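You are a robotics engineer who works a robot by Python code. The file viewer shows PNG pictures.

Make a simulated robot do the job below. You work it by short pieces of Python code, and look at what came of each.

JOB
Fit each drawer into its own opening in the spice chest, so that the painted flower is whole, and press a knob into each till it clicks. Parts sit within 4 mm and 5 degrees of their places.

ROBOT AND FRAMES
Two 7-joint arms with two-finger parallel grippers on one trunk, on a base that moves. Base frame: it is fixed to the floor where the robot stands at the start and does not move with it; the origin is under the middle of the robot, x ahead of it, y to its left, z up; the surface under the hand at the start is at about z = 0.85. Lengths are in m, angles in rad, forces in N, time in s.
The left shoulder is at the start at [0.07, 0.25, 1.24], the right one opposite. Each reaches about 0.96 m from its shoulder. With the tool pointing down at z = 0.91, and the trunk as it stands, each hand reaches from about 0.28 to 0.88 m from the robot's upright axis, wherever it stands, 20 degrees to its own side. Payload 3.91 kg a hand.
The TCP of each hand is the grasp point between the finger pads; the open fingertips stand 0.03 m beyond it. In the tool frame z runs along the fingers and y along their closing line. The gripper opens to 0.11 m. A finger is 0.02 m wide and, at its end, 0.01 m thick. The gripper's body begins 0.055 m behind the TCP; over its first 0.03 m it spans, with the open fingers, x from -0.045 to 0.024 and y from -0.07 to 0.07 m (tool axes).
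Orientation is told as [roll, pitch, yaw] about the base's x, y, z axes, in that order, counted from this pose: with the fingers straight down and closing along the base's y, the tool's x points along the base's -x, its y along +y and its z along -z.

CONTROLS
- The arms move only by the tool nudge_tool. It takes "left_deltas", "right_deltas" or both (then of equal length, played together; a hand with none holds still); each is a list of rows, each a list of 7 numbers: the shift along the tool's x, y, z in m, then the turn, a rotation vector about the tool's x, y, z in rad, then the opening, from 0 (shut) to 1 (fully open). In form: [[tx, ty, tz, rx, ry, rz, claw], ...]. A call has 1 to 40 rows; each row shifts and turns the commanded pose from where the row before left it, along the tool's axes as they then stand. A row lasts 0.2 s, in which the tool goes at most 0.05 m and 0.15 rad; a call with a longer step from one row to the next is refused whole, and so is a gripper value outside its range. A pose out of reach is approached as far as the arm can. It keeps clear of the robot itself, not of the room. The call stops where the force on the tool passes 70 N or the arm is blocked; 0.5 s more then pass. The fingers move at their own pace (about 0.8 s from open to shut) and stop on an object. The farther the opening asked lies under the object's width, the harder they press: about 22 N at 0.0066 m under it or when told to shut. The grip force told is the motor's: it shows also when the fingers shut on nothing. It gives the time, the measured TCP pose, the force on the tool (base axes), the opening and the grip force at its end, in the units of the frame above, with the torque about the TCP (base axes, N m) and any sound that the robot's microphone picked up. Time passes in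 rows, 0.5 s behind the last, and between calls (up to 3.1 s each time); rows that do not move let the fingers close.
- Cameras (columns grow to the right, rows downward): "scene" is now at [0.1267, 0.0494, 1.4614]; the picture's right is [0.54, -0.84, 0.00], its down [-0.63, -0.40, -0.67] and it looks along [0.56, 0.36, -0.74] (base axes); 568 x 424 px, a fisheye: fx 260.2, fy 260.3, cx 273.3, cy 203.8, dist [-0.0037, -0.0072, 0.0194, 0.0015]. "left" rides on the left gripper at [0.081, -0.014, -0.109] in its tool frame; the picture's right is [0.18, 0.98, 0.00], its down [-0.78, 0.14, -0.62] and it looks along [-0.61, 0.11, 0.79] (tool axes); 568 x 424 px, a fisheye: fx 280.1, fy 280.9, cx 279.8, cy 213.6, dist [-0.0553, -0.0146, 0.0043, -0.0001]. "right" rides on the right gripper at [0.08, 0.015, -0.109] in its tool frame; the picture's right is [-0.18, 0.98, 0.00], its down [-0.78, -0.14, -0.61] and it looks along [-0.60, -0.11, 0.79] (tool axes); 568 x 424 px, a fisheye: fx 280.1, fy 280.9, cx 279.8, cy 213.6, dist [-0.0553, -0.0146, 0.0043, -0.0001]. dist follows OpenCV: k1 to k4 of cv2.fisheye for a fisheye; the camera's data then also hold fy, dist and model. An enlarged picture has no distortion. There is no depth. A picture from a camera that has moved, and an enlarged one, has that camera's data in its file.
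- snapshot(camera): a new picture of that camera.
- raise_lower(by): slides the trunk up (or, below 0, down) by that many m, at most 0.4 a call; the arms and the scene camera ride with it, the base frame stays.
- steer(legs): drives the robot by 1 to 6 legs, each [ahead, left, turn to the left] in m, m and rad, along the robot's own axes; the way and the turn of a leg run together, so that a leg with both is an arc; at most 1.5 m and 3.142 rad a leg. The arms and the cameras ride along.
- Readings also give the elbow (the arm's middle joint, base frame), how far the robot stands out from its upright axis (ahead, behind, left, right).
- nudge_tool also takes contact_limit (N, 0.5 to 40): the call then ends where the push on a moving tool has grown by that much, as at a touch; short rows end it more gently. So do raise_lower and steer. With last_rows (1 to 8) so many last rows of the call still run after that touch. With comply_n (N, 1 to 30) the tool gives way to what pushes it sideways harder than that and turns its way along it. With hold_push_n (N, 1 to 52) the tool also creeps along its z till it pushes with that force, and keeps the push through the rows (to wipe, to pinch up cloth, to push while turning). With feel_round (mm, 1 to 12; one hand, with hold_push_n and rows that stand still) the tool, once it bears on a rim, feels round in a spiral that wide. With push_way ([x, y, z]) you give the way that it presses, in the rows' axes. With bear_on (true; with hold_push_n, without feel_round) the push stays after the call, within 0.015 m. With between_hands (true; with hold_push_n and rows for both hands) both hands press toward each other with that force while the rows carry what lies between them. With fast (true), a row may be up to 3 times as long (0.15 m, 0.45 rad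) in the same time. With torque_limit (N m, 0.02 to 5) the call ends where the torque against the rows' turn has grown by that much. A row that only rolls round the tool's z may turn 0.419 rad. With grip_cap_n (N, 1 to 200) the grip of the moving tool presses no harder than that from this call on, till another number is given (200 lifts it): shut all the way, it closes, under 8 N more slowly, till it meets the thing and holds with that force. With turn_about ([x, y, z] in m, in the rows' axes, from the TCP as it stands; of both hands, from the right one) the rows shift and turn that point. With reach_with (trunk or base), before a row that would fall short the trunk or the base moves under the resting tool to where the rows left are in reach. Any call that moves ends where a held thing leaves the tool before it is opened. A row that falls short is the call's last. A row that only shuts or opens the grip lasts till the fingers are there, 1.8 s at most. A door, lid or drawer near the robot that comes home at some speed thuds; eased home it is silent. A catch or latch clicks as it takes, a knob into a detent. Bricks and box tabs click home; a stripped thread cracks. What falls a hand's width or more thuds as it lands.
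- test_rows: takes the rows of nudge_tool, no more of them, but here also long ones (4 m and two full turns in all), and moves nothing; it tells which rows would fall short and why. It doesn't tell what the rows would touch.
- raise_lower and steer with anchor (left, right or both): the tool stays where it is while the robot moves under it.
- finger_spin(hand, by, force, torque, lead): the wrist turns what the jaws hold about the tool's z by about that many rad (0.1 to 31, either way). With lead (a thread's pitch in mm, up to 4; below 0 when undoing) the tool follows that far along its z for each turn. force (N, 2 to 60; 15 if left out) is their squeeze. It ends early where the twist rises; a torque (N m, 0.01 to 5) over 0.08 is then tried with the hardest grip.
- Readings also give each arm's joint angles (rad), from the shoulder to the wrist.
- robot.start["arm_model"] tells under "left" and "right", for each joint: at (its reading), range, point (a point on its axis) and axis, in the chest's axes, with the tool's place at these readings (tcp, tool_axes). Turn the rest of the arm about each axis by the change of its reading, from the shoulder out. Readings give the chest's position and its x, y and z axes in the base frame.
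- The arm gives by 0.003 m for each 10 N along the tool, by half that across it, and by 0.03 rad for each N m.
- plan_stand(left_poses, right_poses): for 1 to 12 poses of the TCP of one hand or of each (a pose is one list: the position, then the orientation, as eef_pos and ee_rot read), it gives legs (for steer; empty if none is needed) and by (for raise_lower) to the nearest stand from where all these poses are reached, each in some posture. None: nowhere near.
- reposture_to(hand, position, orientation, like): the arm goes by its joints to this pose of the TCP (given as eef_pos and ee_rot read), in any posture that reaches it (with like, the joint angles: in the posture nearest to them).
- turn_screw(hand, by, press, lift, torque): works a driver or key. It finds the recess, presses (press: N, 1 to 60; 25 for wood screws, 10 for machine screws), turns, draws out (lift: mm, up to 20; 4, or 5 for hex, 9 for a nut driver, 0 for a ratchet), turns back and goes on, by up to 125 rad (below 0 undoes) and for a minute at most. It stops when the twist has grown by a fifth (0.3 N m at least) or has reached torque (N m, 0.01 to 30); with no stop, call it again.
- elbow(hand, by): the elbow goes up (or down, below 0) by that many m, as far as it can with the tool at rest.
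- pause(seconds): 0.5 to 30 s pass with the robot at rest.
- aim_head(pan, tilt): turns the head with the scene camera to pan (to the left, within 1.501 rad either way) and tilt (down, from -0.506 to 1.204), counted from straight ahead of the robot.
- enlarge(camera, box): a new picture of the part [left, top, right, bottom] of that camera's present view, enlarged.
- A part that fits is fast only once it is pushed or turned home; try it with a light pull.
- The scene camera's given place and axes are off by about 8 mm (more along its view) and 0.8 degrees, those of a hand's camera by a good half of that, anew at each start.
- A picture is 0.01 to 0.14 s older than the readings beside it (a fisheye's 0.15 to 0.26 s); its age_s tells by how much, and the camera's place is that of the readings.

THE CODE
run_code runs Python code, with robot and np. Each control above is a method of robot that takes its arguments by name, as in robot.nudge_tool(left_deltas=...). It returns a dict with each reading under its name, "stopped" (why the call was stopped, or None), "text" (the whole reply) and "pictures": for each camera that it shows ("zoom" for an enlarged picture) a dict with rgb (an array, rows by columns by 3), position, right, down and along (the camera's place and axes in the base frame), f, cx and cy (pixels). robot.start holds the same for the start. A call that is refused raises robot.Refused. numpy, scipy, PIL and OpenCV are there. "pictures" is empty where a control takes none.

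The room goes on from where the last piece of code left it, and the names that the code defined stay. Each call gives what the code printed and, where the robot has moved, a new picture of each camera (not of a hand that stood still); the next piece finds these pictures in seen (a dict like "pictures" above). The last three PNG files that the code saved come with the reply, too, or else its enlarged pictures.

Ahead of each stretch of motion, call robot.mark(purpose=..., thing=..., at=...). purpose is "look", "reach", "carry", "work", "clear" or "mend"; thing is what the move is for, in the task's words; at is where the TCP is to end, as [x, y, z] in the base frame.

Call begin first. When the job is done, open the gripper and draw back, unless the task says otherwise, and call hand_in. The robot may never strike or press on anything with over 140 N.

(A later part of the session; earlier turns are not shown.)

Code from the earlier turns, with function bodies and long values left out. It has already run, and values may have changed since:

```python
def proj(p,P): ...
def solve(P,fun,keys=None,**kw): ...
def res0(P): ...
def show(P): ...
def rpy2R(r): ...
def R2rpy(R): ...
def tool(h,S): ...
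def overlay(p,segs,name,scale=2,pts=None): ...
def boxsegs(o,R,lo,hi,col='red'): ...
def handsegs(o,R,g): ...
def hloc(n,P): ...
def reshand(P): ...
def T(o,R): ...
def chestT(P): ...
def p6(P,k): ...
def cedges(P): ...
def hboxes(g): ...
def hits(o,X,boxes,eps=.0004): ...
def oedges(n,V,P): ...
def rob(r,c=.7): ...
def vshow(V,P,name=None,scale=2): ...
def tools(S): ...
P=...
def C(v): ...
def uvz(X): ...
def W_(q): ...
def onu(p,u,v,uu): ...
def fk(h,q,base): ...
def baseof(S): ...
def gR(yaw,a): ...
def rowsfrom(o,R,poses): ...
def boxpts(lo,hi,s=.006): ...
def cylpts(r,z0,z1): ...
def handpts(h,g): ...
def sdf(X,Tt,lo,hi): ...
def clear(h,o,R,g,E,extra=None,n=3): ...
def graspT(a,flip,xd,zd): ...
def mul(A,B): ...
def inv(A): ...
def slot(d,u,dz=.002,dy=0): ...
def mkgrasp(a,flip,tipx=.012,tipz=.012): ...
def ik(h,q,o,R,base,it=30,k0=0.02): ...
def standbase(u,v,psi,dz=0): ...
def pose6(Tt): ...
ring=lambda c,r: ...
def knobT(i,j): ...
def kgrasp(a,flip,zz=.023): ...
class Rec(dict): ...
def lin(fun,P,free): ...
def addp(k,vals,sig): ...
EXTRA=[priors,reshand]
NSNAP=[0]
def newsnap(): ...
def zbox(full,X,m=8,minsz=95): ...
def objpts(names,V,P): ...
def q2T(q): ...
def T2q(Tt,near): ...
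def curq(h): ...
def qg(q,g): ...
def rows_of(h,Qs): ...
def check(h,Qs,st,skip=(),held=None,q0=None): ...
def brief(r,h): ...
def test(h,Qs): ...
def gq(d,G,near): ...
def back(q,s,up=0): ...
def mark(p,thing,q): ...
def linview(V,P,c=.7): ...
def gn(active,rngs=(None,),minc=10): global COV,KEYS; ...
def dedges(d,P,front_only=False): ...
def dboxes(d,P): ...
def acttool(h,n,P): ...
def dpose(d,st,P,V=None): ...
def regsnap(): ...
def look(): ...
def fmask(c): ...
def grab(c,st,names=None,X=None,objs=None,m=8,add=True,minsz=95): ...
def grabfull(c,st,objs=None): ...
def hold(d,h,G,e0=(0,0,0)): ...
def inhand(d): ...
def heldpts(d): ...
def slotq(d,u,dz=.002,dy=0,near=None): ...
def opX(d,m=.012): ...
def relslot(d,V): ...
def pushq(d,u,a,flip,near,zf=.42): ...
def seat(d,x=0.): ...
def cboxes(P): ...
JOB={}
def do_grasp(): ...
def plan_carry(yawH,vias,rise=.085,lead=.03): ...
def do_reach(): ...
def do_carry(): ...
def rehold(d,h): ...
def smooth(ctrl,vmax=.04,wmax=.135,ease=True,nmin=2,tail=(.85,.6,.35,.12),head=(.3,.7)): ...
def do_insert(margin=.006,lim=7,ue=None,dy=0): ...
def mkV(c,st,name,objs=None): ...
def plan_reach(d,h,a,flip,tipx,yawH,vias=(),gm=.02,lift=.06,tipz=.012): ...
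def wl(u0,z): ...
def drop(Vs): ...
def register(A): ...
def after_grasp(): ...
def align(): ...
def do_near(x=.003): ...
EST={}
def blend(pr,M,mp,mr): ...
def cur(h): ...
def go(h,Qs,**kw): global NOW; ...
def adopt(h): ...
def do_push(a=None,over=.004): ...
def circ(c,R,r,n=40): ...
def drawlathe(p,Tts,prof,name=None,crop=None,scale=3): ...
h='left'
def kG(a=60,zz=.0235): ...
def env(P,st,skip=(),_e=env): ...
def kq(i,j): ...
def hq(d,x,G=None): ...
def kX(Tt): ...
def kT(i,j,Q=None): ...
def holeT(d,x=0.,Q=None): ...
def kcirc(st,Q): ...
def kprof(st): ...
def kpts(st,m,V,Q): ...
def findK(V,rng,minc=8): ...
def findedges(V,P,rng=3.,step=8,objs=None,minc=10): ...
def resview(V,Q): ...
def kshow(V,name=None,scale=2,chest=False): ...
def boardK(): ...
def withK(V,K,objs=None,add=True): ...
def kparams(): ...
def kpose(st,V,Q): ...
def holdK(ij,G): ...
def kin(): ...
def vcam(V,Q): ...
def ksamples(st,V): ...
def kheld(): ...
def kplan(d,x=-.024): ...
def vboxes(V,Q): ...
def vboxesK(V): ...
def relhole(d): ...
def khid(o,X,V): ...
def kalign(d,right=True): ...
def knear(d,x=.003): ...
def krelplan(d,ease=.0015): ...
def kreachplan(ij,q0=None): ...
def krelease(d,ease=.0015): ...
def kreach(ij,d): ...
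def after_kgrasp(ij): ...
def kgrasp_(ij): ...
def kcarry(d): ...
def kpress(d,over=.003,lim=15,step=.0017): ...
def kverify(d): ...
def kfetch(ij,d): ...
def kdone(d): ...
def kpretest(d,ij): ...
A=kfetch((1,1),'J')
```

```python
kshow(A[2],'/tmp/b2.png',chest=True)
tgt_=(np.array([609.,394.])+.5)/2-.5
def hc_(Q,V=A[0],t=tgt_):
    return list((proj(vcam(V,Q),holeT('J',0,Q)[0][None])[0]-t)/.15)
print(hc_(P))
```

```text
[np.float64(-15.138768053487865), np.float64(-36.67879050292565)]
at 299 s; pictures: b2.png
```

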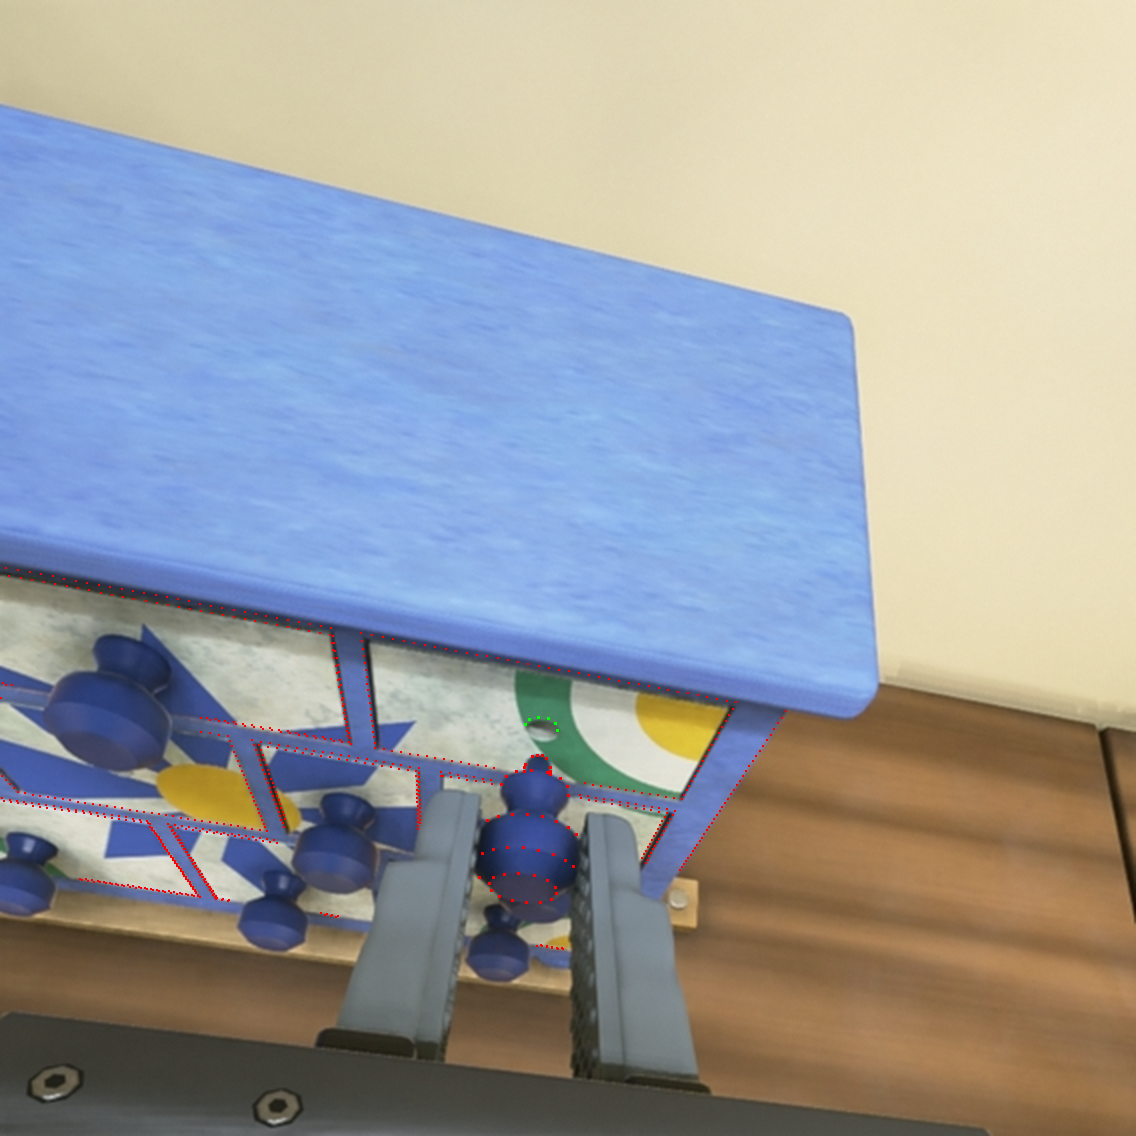

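```python
EXTRA.append(hc_)
for V in A: V.pop('lin',None)
gn([],[None]); print(gn(A,[4,3,2.5,2.5])); print(hc_(P)); relhole('J')
EXTRA.pop(); print(gn(A,[2.5,2.5,2.5])); print(hc_(P)); relhole('J')
kshow(A[0],'/tmp/a0.png',chest=True); kshow(A[2],'/tmp/b2.png',chest=True); kshow(A[3],'/tmp/b3.png')
```

```text
[('l:X', 170, 0.27), ('l:full', 233, 0.35), ('l:X', 192, 0.3), ('r:X', 354, 0.24)]
[np.float64(-0.8122813551949548), np.float64(-0.1886728030209876)]
tip [-9.16  0.08  1.89] dir yaw,pitch [0.15 0.17] drawer cx,cy 0.38 -0.1
[('l:X', 168, 0.28), ('l:full', 232, 0.33), ('l:X', 192, 0.24), ('r:X', 354, 0.23)]
[np.float64(-18.63557882047985), np.float64(-3.5341701878337517)]
tip [-9.22 -0.27  1.96] dir yaw,pitch [0.21 0.18] drawer cx,cy 0.41 0.04
at 299 s; pictures: a0.png, b2.png, b3.png
```

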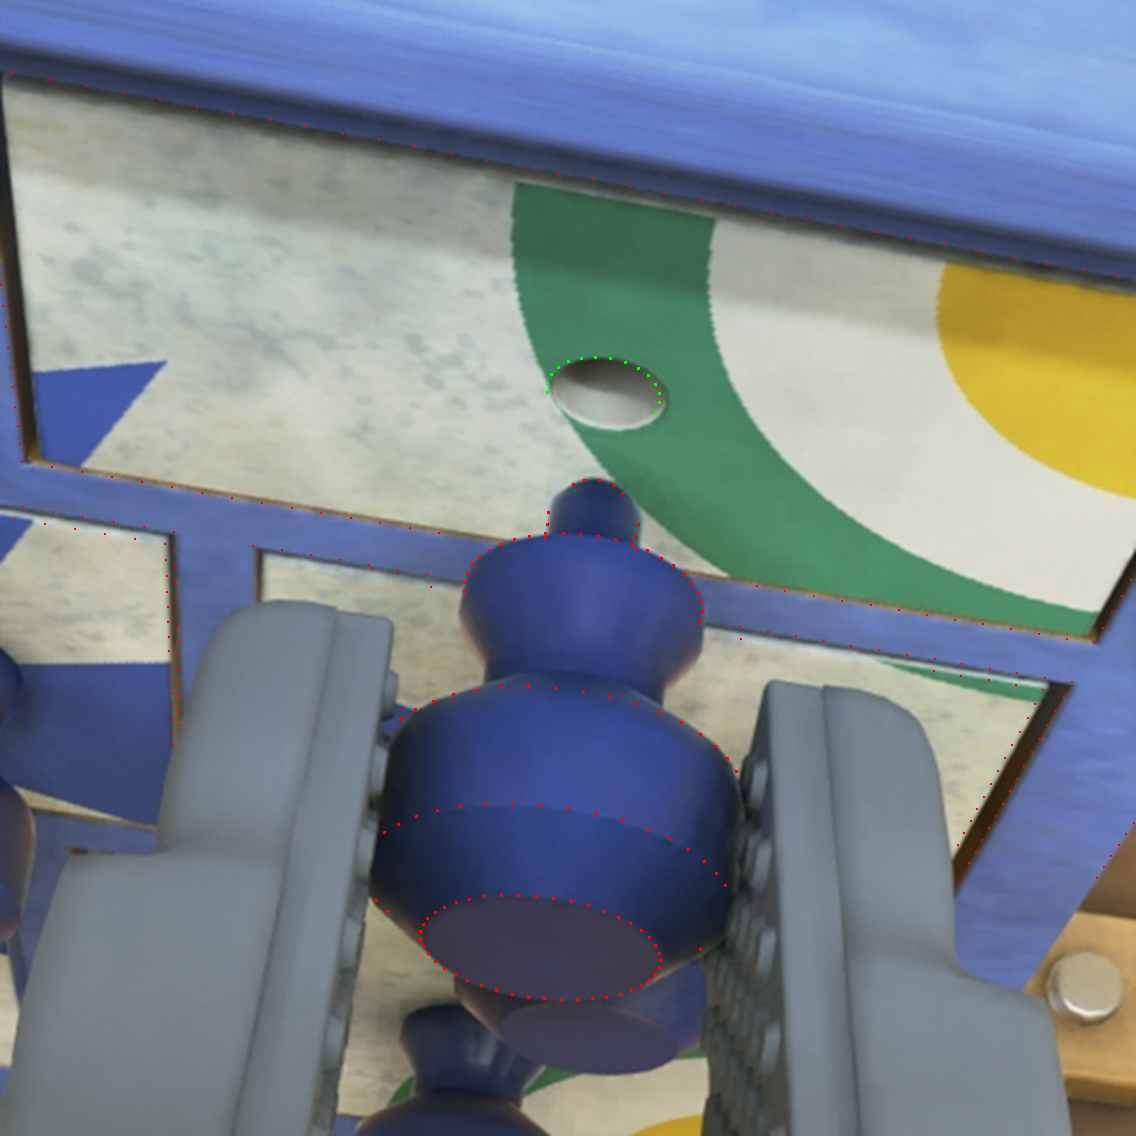

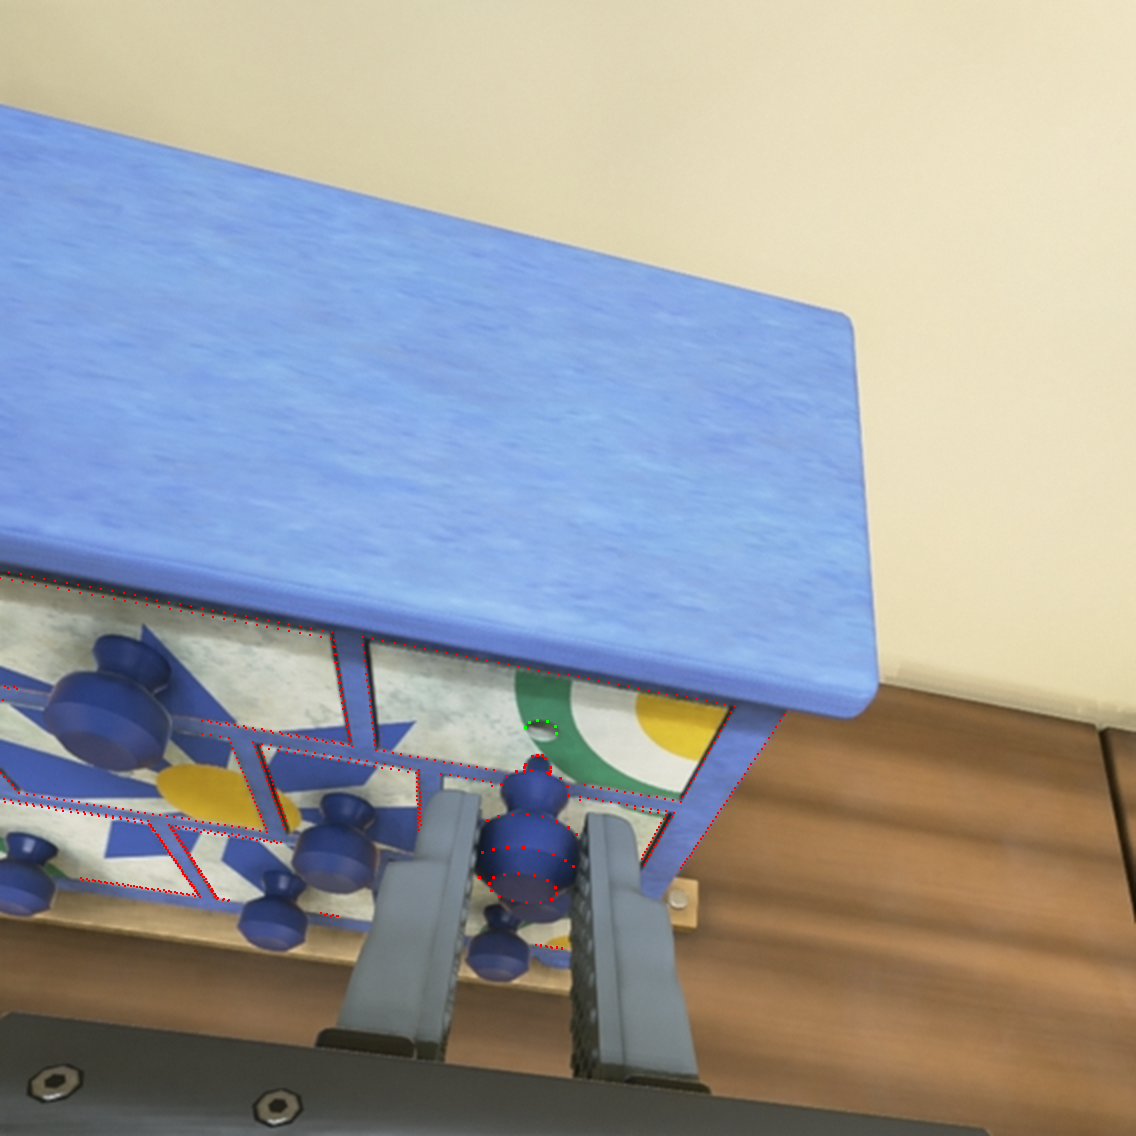

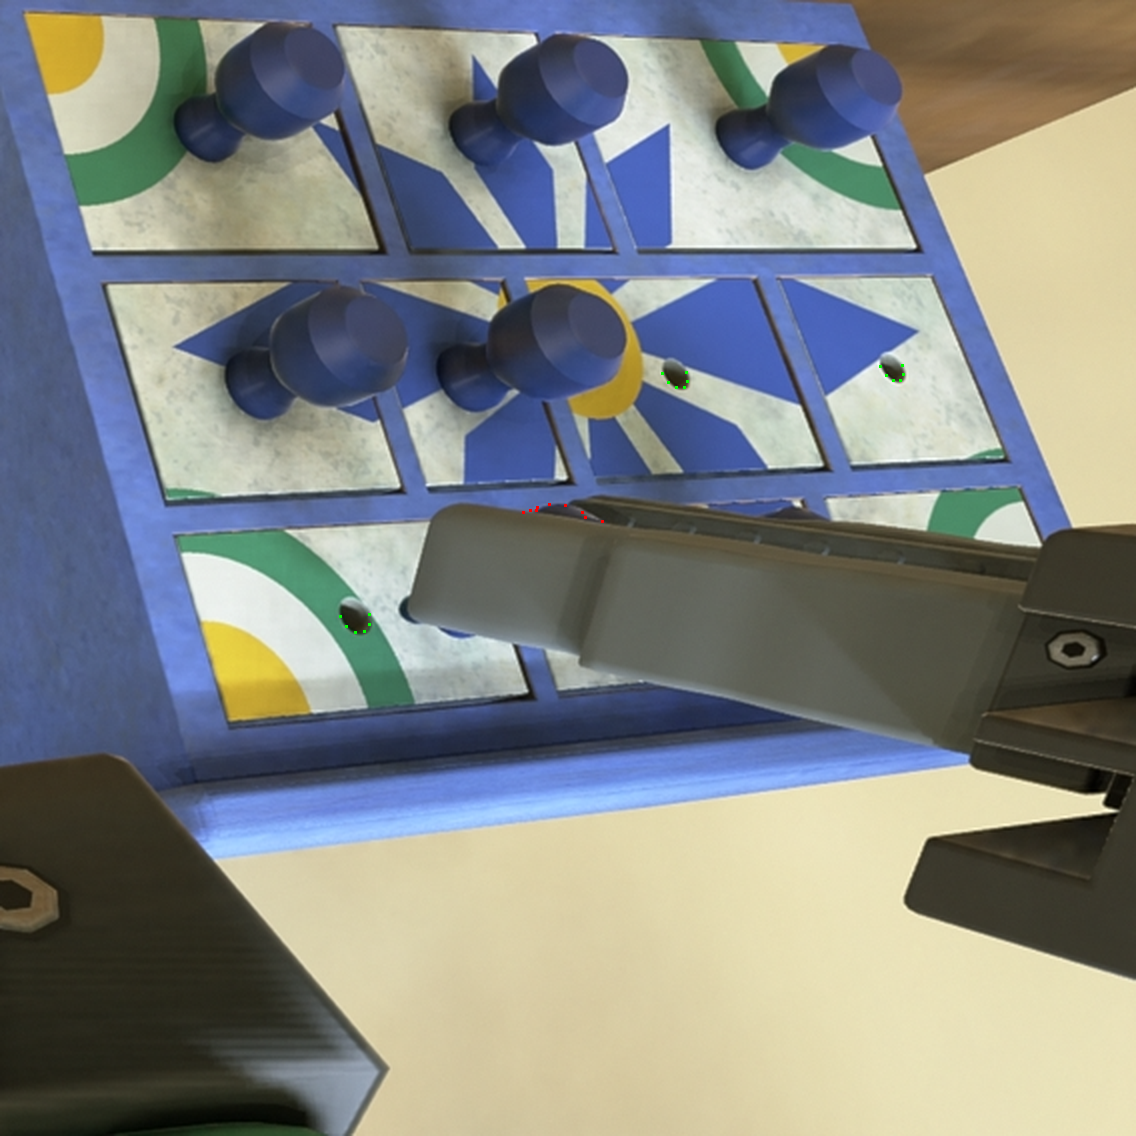

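```python
EXTRA.append(hc_); gn(A,[2.5,2.5]); relhole('J'); adopt(h)
M=acttool(h,NSNAP[0],P); Te,sp,sr=EST[h]; EST[h]=((Te[0]+(M[0]-Te[0])*.8,Te[1]),sp,sr)
print((mul(inv(holeT('J')),mul(cur(h),kin()))[0]*1e3).round(2))
r=kpress('J',over=.0036); A=kverify('J')
```

```text
tip [-9.15  0.08  1.89] dir yaw,pitch [0.16 0.16] drawer cx,cy 0.38 -0.12
actual-reading [ 1.1  0.5 -0.4  2.3  0.1  3.1]  actual-aim [ 0.2 -0.2  1.8  1.  -1.3  2.1]
[-16.78   0.09   1.73]
t 302.0 stop  | uvz [-0.0359 -0.0815  1.0356] ypr [-179.7  -59.8    0. ] gap 0.0207 grip 21.7 F [-7.5  2.1  0.3] q [ 1.74 -0.01 -2.02  1.85  0.62 -1.53 -1.03] ['heard: snap']
   err mm [-4.6  0.7 -0.5] deg [ 0.13 -0.06  0.  ]
shoulder [-1.   0.8 -0.5]
[('l:X', 83, 0.3), ('l:full', 147, 0.28), ('l:X', 124, 0.23), ('r:X', 325, 0.24)]
shoulder seen [-0.41 -0.42  0.03] [0.18 0.04] actual-aim [-4.  -0.5 -0.1  1.9 -1.2 -0.7]
at 302 s; pictures: scene, left, p.png
```

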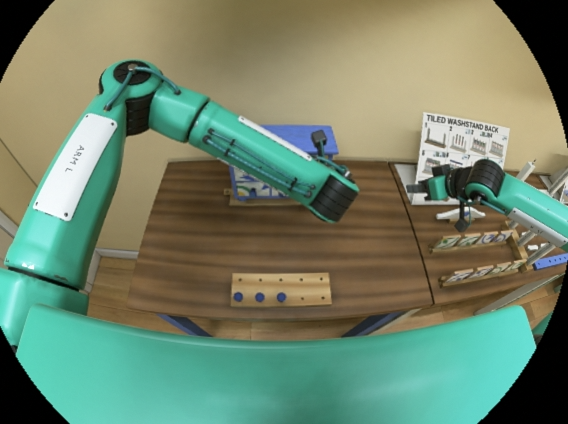

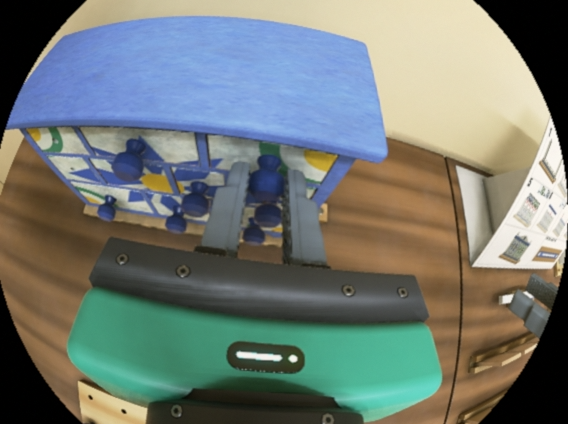

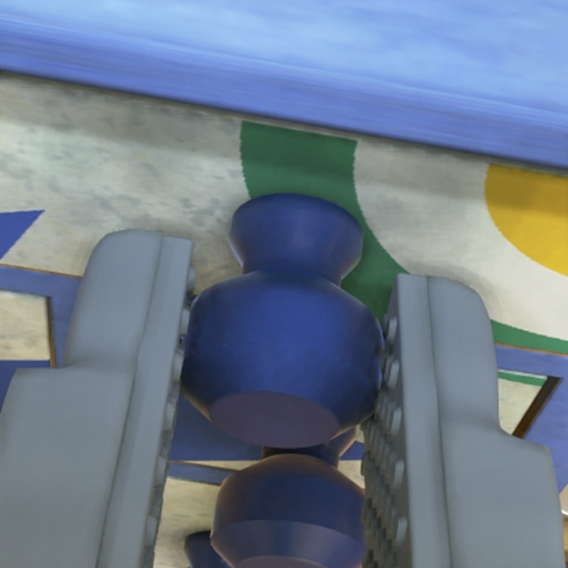

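```python
kpretest('J',(1,2)); kdone('J'); A=kfetch((1,2),'B')
```

```text
t 304.1 stop  | uvz [-0.0756 -0.0832  1.0424] ypr [-179.8  -59.7   -0.1] gap 0.0347 grip 0.0 F [-0.1 -0.9  1.1] q [ 1.74 -0.03 -2.    1.94  0.65 -1.63 -0.98] []
   err mm [-1.  -1.1  0.4] deg [-0.01  0.07 -0.11]
[(16.5, 'fing', 'k12', 14), (30.1, 'fing', 'nJ', 0), (122.7, 'fing', 'board', 6), (132.1, 'fing', 'nE', 4)]
t 307.5 stop  | uvz [-0.2855 -0.001   0.9307] ypr [-180.1   29.7    0. ] gap 0.0347 grip 0.2 F [-0.5 -0.4  0.4] q [ 1.31  0.31 -1.72  1.98  1.77 -1.41 -1.5 ] []
   err mm [-1.2 -1.2 -1. ] deg [-0.09 -0.32  0.  ]
[('l:X', 130, 0.64), ('l:full', 134, 0.28), ('s:X', 156, 0.27)]
actual-reading [ 1.5  0.  -1.4  2.1 -1.8 -0.2]  actual-aim [ 0.4 -1.2 -2.5  0.4 -7.4 -0.2]
t 310.0 stop  | uvz [-0.285  -0.      0.8999] ypr [-179.9   29.9   -0.2] gap 0.0209 grip 21.5 F [ 0.  -0.2  0.6] q [ 1.28  0.31 -1.76  1.94  1.73 -1.38 -1.53] []
   err mm [-0.6 -0.3  0.1] deg [ 0.08 -0.09 -0.23]
[('l:X', 91, 0.66), ('l:full', 115, 0.26), ('s:X', 138, 0.24)]
actual-reading [ 1.   0.5 -0.2  1.7 -0.6 -1.1]  actual-aim [ 0.4  0.3 -0.1  3.1 -2.2 -5.1]
in hand [-0.6 -0.1 -0.5  0.  -4.  -2.3]
19 [(4.6, 'held', 'chest', 16), (10.3, 'held', 'board', 0), (24.0, 'fing', 'k13', 1), (39.0, 'held', 'k13', 2)]
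t 314.3 stop  | uvz [-0.0526  0.0264  0.9872] ypr [-179.9  -59.6    0.3] gap 0.0209 grip 21.8 F [-0.3  0.2 -0.2] q [ 1.62  0.26 -2.1   2.07  0.38 -1.56 -1.02] []
   err mm [-0.7 -0.1 -0.9] deg [-0.06  0.18  0.29]
[('l:X', 164, 0.24), ('l:full', 327, 0.37), ('l:X', 348, 0.32), ('r:X', 217, 0.19)]
actual-reading [ 0.3 -0.2  2.2 -0.3 -1.2  0.6]  actual-aim [-0.4 -0.3  1.2 -1.3  1.9  5.6]
in hand [-0.7 -0.  -0.5  0.  -1.6 -0.2]
tip [-9.92 -0.5   1.1 ] dir yaw,pitch [-0.23 -0.25] drawer cx,cy 0.42 -0.49
at 314 s; pictures: scene, left, a0.png
```

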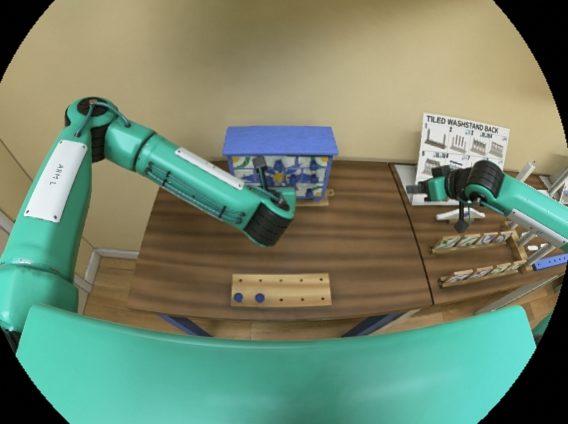

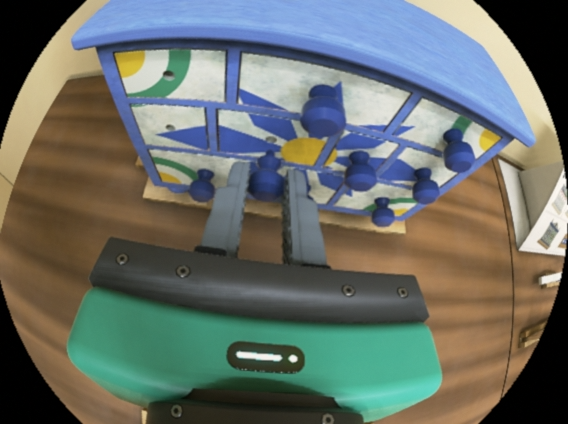

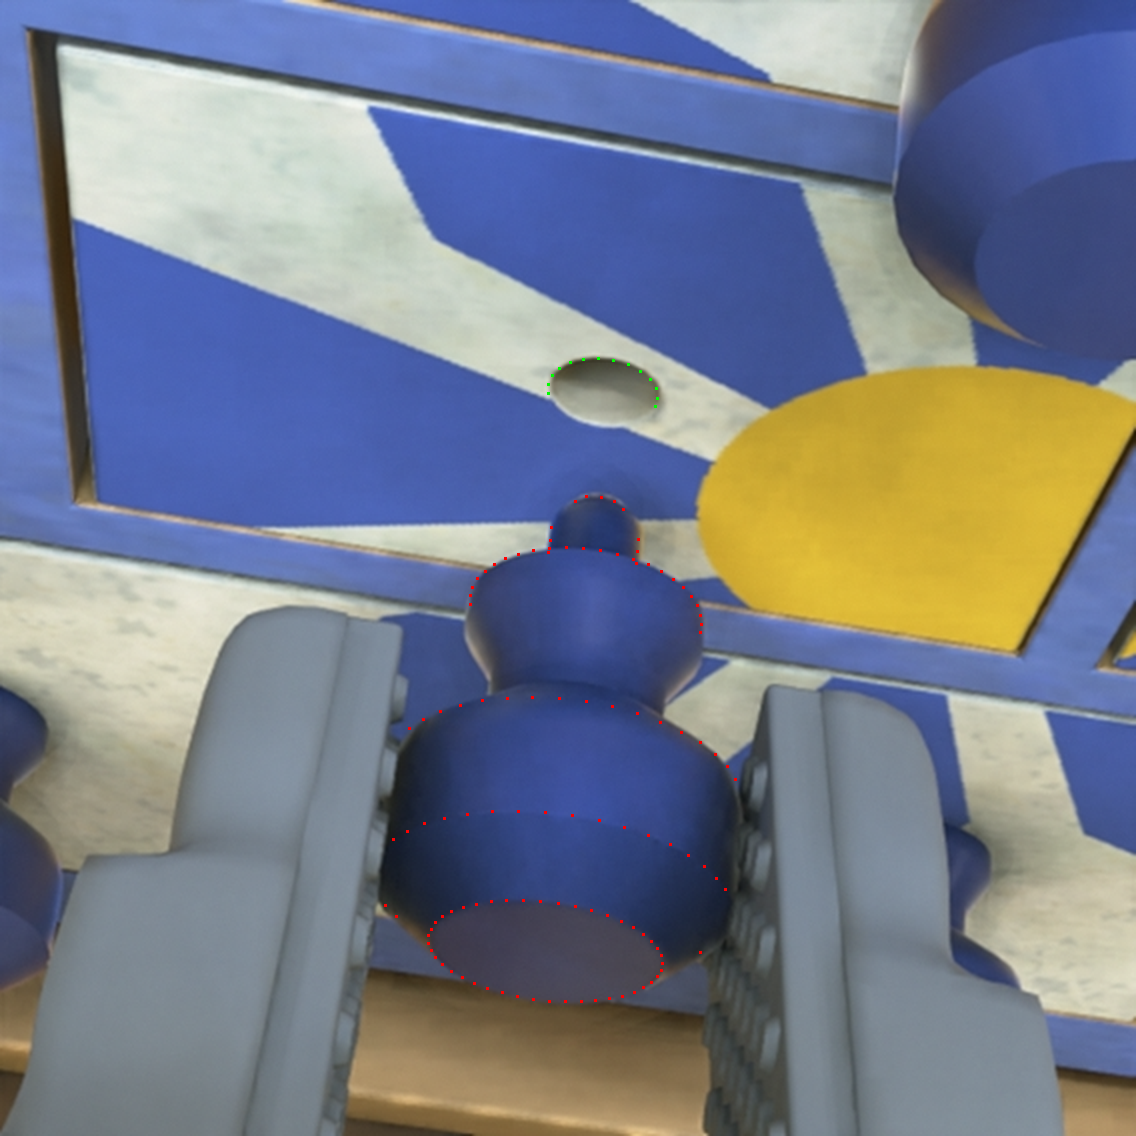

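```python
def trust(g=.5):
    M=acttool(h,NSNAP[0],P); Te,sp,sr=EST[h]; EST[h]=((Te[0]+(M[0]-Te[0])*g,Te[1]),sp,sr)
trust(); r=kpress('B',over=.0036); A=kverify('B')
```

```text
t 316.9 stop  | uvz [-0.0369  0.0264  0.9882] ypr [-180.2  -59.7    0.1] gap 0.0209 grip 21.6 F [-9.9 -0.8 -0.4] q [ 1.63  0.26 -2.1   2.03  0.38 -1.52 -1.04] ['heard: snap']
   err mm [-5.6 -0.1  0.1] deg [-0.16  0.21  0.11]
shoulder [-2.1 -0.3 -0. ]
[('l:X', 109, 0.51), ('l:full', 295, 0.31), ('l:X', 297, 0.31), ('r:X', 210, 0.17)]
shoulder seen [-0.06 -0.13  0.06] [-0.25 -0.07] actual-aim [-3.6  0.1  0.1 -2.   1.3  3.3]
at 317 s; pictures: scene, left, p.png
```

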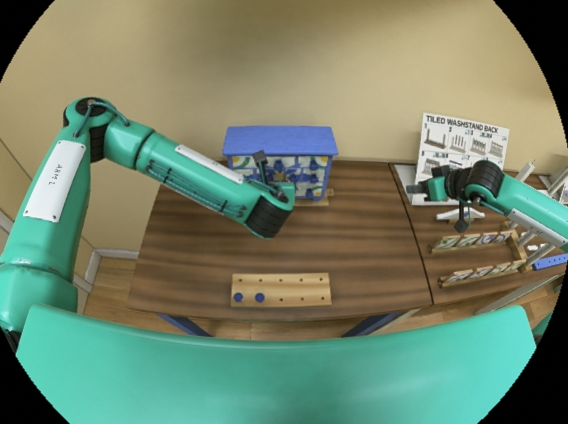

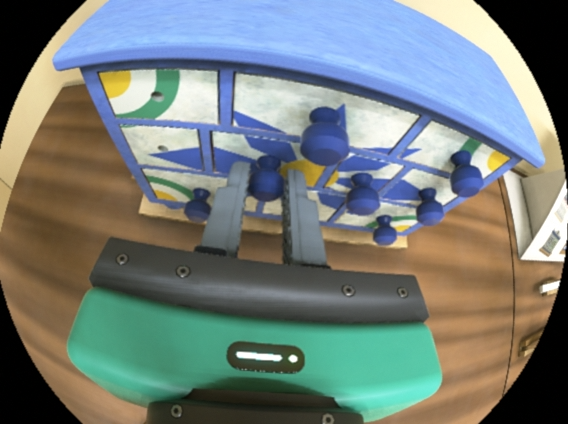

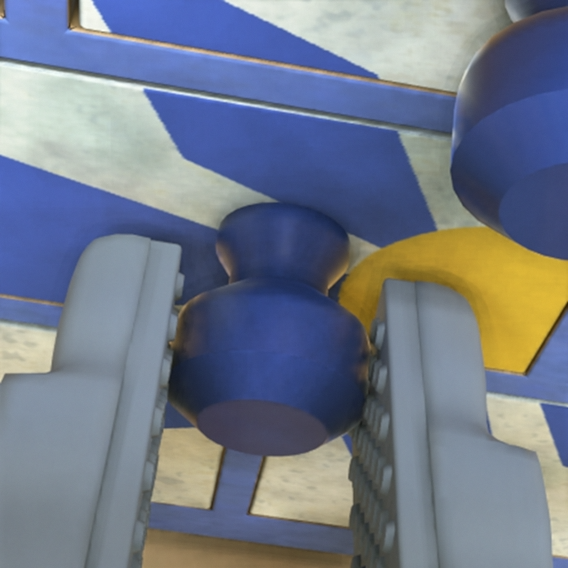

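```python
kpretest('B',(1,3)); kdone('B'); A=kfetch((1,3),'A')
```

```text
t 318.9 stop  | uvz [-0.0754  0.0263  0.9954] ypr [-180.   -59.8    0. ] gap 0.0347 grip 0.1 F [-0.1 -0.2  0.6] q [ 1.63  0.24 -2.1   2.13  0.39 -1.62 -0.99] []
   err mm [-0.6 -0.1  1.3] deg [-0.02  0.12 -0.02]
[(16.5, 'fing', 'k13', 14), (30.9, 'fing', 'nB', 0), (93.0, 'fing', 'board', 7), (106.0, 'fing', 'table', 5)]
t 322.4 stop  | uvz [-0.2829  0.0504  0.9312] ypr [-180.    29.9   -0.1] gap 0.0347 grip 0.1 F [0.1 0.1 0.8] q [ 1.36  0.44 -1.75  2.07  1.8  -1.4  -1.55] []
   err mm [ 1.5  0.2 -0.6] deg [-0.04 -0.09 -0.06]
[('l:X', 130, 0.31), ('l:full', 90, 0.22), ('s:X', 105, 0.24)]
actual-reading [ 0.3  0.  -0.9  1.1 -1.  -1. ]  actual-aim [ 1.8  0.2 -1.5  0.4 -2.6 -2. ]
t 325.0 stop  | uvz [-0.2854  0.0507  0.9006] ypr [-180.2   29.9    0.3] gap 0.0207 grip 22.0 F [-0.6 -0.2 -0.7] q [ 1.31  0.44 -1.79  2.03  1.73 -1.36 -1.58] []
   err mm [-1.   0.5  0.8] deg [-0.21 -0.09  0.29]
[('l:X', 89, 0.37), ('l:full', 73, 0.22), ('s:X', 86, 0.27)]
actual-reading [-0.1 -0.4 -1.4  1.6 -0.2 -0.8]  actual-aim [-1.1  0.  -0.6 -2.1 -1.8  4.2]
in hand [-1.   0.   1.   0.  -2.   6.3]
19 [(4.6, 'held', 'chest', 16), (10.4, 'held', 'board', 0), (23.8, 'fing', 'k14', 1), (38.3, 'held', 'k14', 2)]
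t 329.3 stop  | uvz [-0.0528  0.0943  0.9875] ypr [-180.3  -59.9    0. ] gap 0.0207 grip 21.8 F [ 1.  -0.1  0.3] q [ 1.61  0.47 -2.09  2.19  0.28 -1.53 -1.11] []
   err mm [-1.2 -0.3  0.9] deg [ 0.09  0.01 -0.  ]
[('l:X', 191, 0.25), ('l:full', 276, 0.38), ('l:X', 307, 0.32), ('r:X', 164, 0.24)]
actual-reading [1.3 0.  0.4 1.4 1.3 0.5]  actual-aim [ 0.1 -0.2  1.3  3.   1.5  0.5]
in hand [-1.1  0.   1.  -0.   0.   6.7]
tip [-9.49 -0.12  1.25] dir yaw,pitch [ 0.17 -0.2 ] drawer cx,cy 0.39 0.54
at 329 s; pictures: scene, left, a0.png
```

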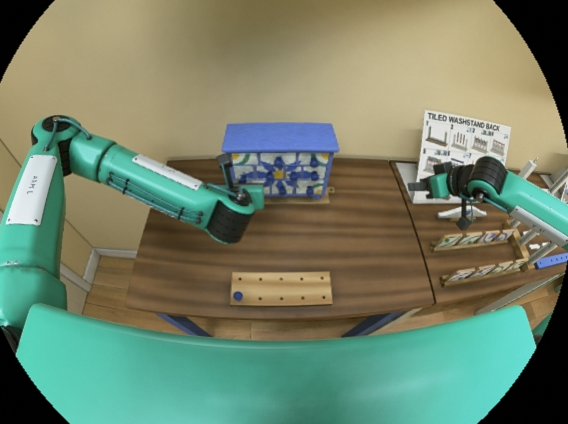

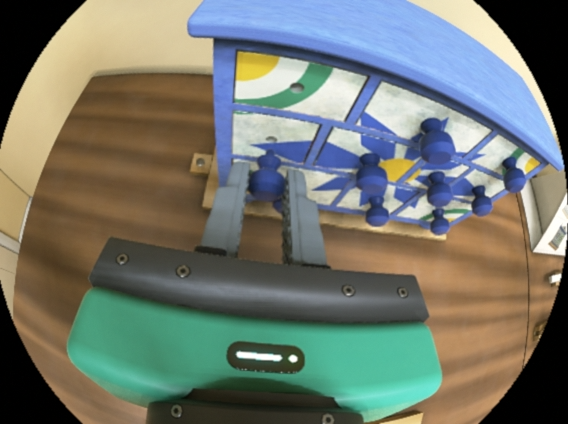

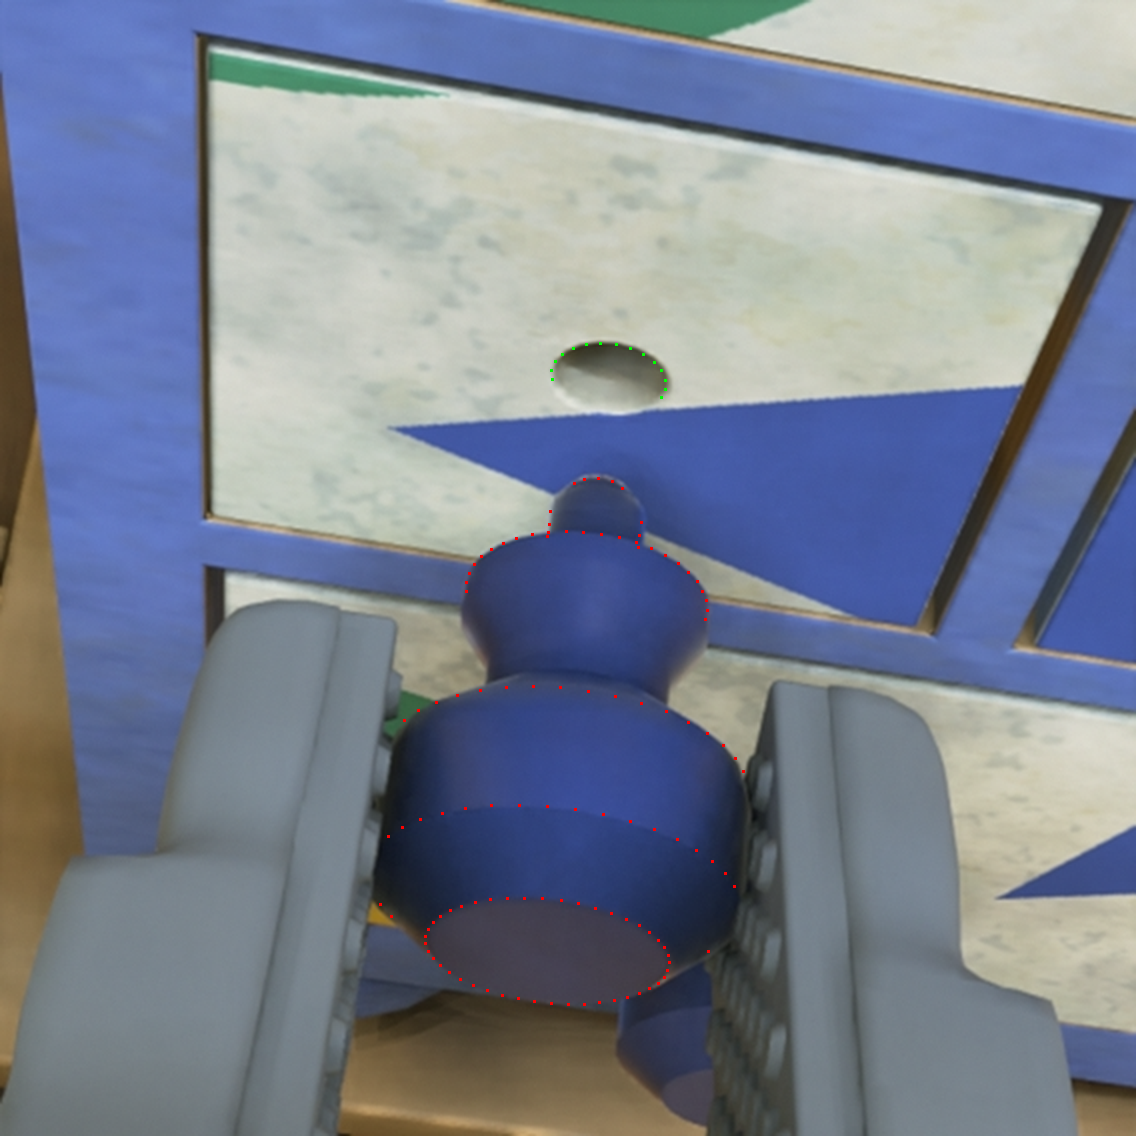

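```python
trust(); r=kpress('A',over=.0036); A=kverify('A')
```

```text
t 331.9 stop  | uvz [-0.0353  0.0953  0.9865] ypr [-180.3  -59.9   -0.2] gap 0.0207 grip 21.3 F [-11.6   0.2  -1.5] q [ 1.61  0.47 -2.08  2.14  0.29 -1.48 -1.13] ['heard: snap']
   err mm [-4.4  0.7 -0. ] deg [ 0.06  0.13 -0.17]
shoulder [-0.8  0.8 -0.1]
[('l:X', 134, 0.28), ('l:full', 249, 0.3), ('l:X', 262, 0.27), ('r:X', 146, 0.26)]
shoulder seen [-0.23  0.1   0.98] [ 0.17 -0.17] actual-aim [-3.8  0.   1.   1.2  2.2 -1.5]
at 332 s; pictures: scene, left, p.png
```

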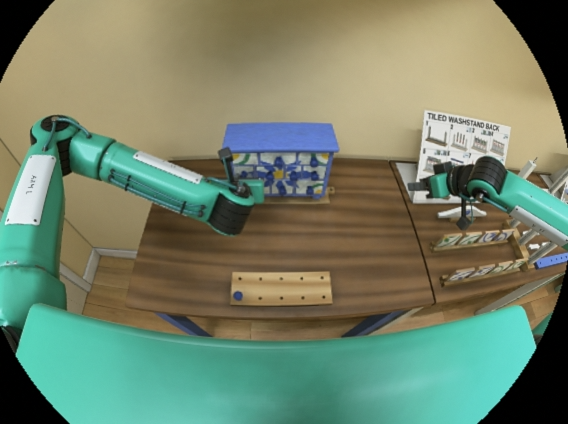

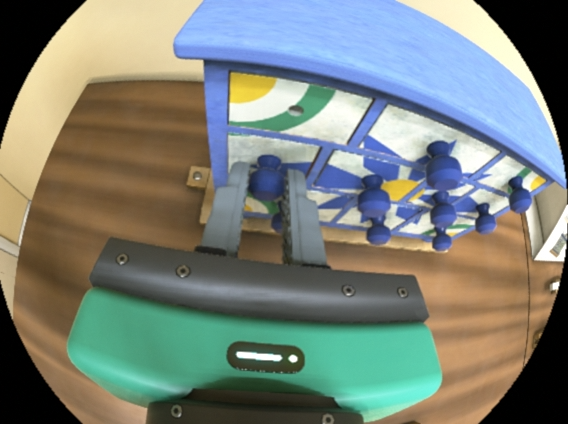

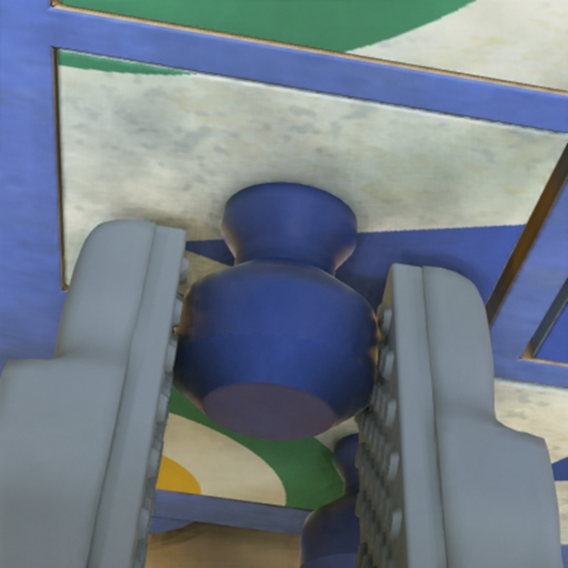

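```python
kpretest('A',(1,4)); kdone('A')
A=kreach((1,4),'F'); print(register(A)); e=curq(h)-back(kq(1,4),0,.032); print(e); assert np.abs(e[:3]).max()<.006 and A[0]['N']>60 and A[0]['med']<1
kgrasp_((1,4)); c=kplan('F',-.017); assert c[0][0]>3 and all(x[0]>8 or x[1]=='held' for x in c)
t=test(h,JOB['Qs']); assert t.startswith('every row is in reach'),t
A=kcarry('F'); kshow(A[0],'/tmp/a0.png',chest=True)
```

```text
t 334.0 stop  | uvz [-0.0753  0.0958  0.9933] ypr [-180.4  -59.8   -0.3] gap 0.0347 grip 0.1 F [ 0.4 -0.5  0.1] q [ 1.6   0.47 -2.09  2.24  0.27 -1.59 -1.09] []
   err mm [-1.1  1.1  0.8] deg [-0.01  0.22 -0.26]
[(16.6, 'fing', 'k14', 14), (30.5, 'fing', 'nA', 0), (92.4, 'fing', 'board', 7), (105.0, 'fing', 'table', 5)]
t 337.5 stop  | uvz [-0.2838  0.0986  0.9307] ypr [-180.2   29.9    0.1] gap 0.0347 grip 0.1 F [-0.2 -0.3  0.2] q [ 1.39  0.57 -1.81  2.13  1.79 -1.38 -1.63] []
   err mm [ 0.7 -1.7 -1.1] deg [-0.21 -0.15  0.11]
[('l:X', 131, 0.35), ('l:full', 46, 0.24), ('s:X', 51, 0.27)]
actual-reading [ 0.9  1.5 -0.3  0.3 -0.8  0.4]  actual-aim [ 1.6 -0.1 -1.4 -3.4 -3.4  2.4]
[('l:X', 131, 0.35), ('l:full', 46, 0.24), ('s:X', 51, 0.27)]
[ 0.0011 -0.0001 -0.001  -0.0012 -0.0012  0.0009]
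t 340.0 stop  | uvz [-0.2849  0.0998  0.8998] ypr [-180.    30.    -0.1] gap 0.0206 grip 21.7 F [ 0.6 -0.1  0.4] q [ 1.34  0.56 -1.84  2.1   1.73 -1.35 -1.65] []
   err mm [-0.5 -0.5 -0. ] deg [-0.04 -0.03 -0.06]
[('l:X', 89, 0.39), ('l:full', 29, 0.25), ('s:X', 37, 0.4)]
actual-reading [ 0.8  0.1 -0.4 -0.6 -1.3  0.4]  actual-aim [ 0.3 -0.4 -0.4 -1.3 -1.9 -0.6]
in hand [-0.5  0.  -0.3  0.  -1.3  4.4]
19 [(4.5, 'held', 'chest', 16), (10.0, 'held', 'board', 0), (29.9, 'held', 'nA', 14)]
t 344.3 stop  | uvz [-0.0523  0.0891  1.0372] ypr [-180.3  -59.8   -0.2] gap 0.0206 grip 21.6 F [ 0.  -0.2 -0.1] q [ 1.69  0.48 -2.02  2.23  0.39 -1.54 -1.15] []
   err mm [-0.3  0.8  0.5] deg [-0.01  0.11 -0.23]
[('l:X', 178, 0.51), ('l:full', 168, 0.42), ('l:X', 206, 0.33), ('r:X', 41, 0.23)]
actual-reading [ 1.2 -0.   0.3 -0.2 -0.6  1.8]  actual-aim [ 0.9  0.8  0.8 -0.4  1.3 -2.2]
in hand [-0.6 -0.1 -0.3  0.  -0.9  0.3]
tip [-8.62  0.73  0.76] dir yaw,pitch [-0.15 -0.1 ] drawer cx,cy 0.47 0.19
at 344 s; pictures: scene, left, a0.png
```

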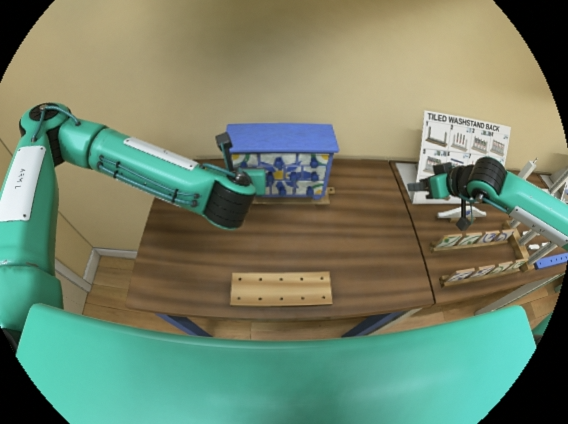

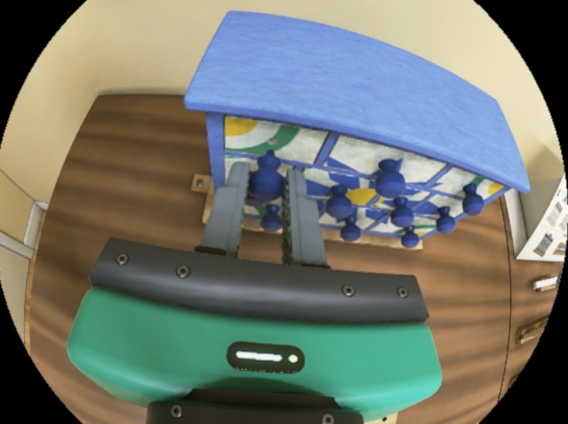

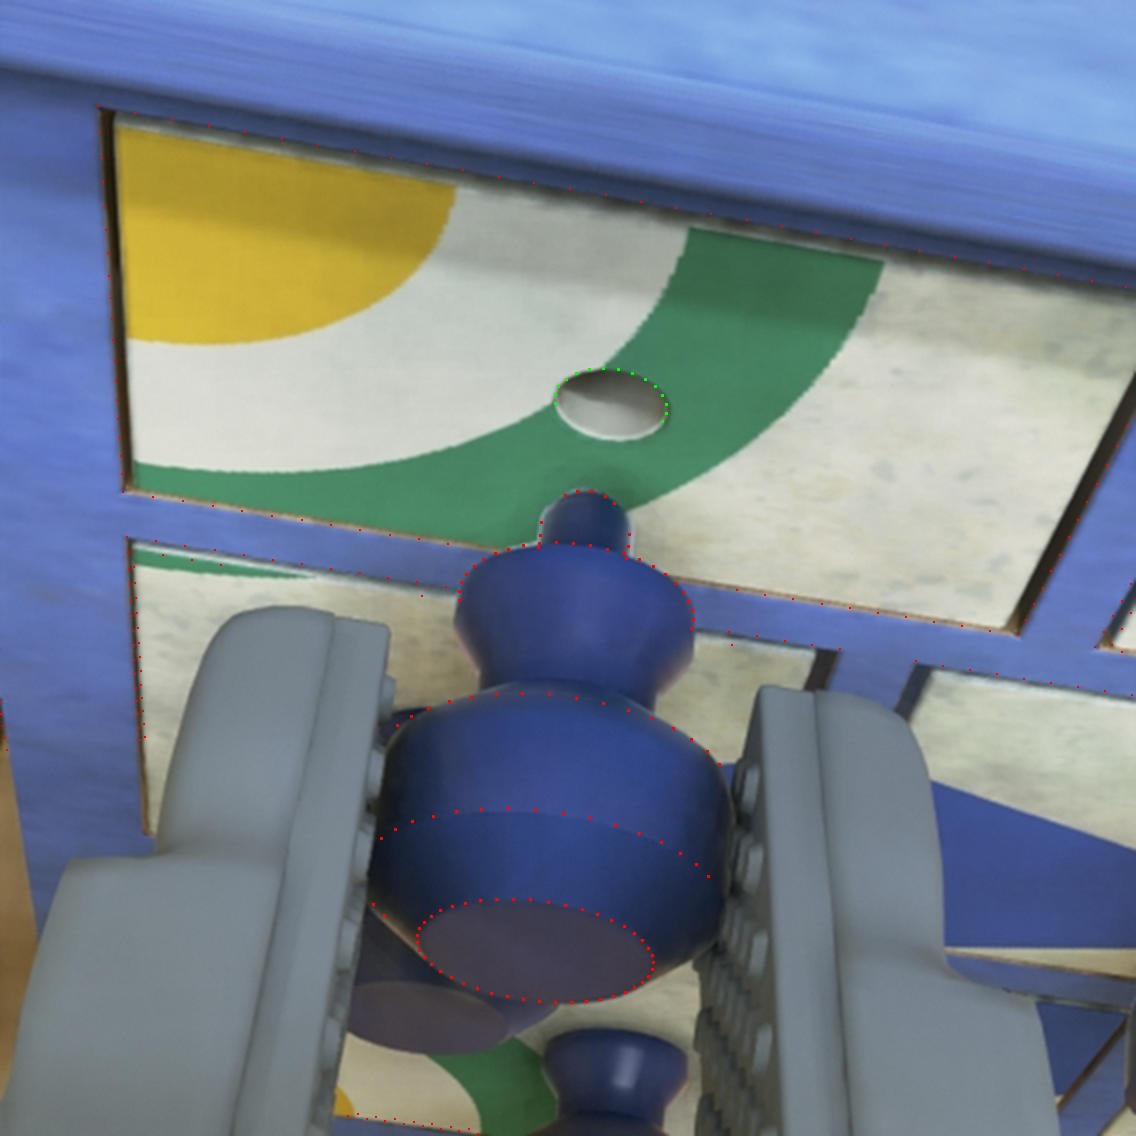

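```python
trust(); r=kpress('F',over=.0036); A=kverify('F')
```

```text
t 346.9 stop  | uvz [-0.0356  0.0885  1.0368] ypr [-180.2  -59.4   -0.2] gap 0.0206 grip 22.0 F [-7.4  0.1 -1.2] q [ 1.69  0.48 -2.01  2.18  0.41 -1.5  -1.18] ['heard: snap']
   err mm [-4.2  0.2  0.2] deg [-0.14  0.59 -0.17]
shoulder [-0.7  0.3 -0.2]
[('l:X', 90, 0.32), ('l:full', 103, 0.3), ('l:X', 127, 0.25), ('r:X', 23, 0.38)]
shoulder seen [-0.15 -0.17  0.45] [-0.13 -0.44] actual-aim [-3.6 -0.1  0.7 -6.   7.2 -3.9]
at 347 s; pictures: scene, left, p.png
```

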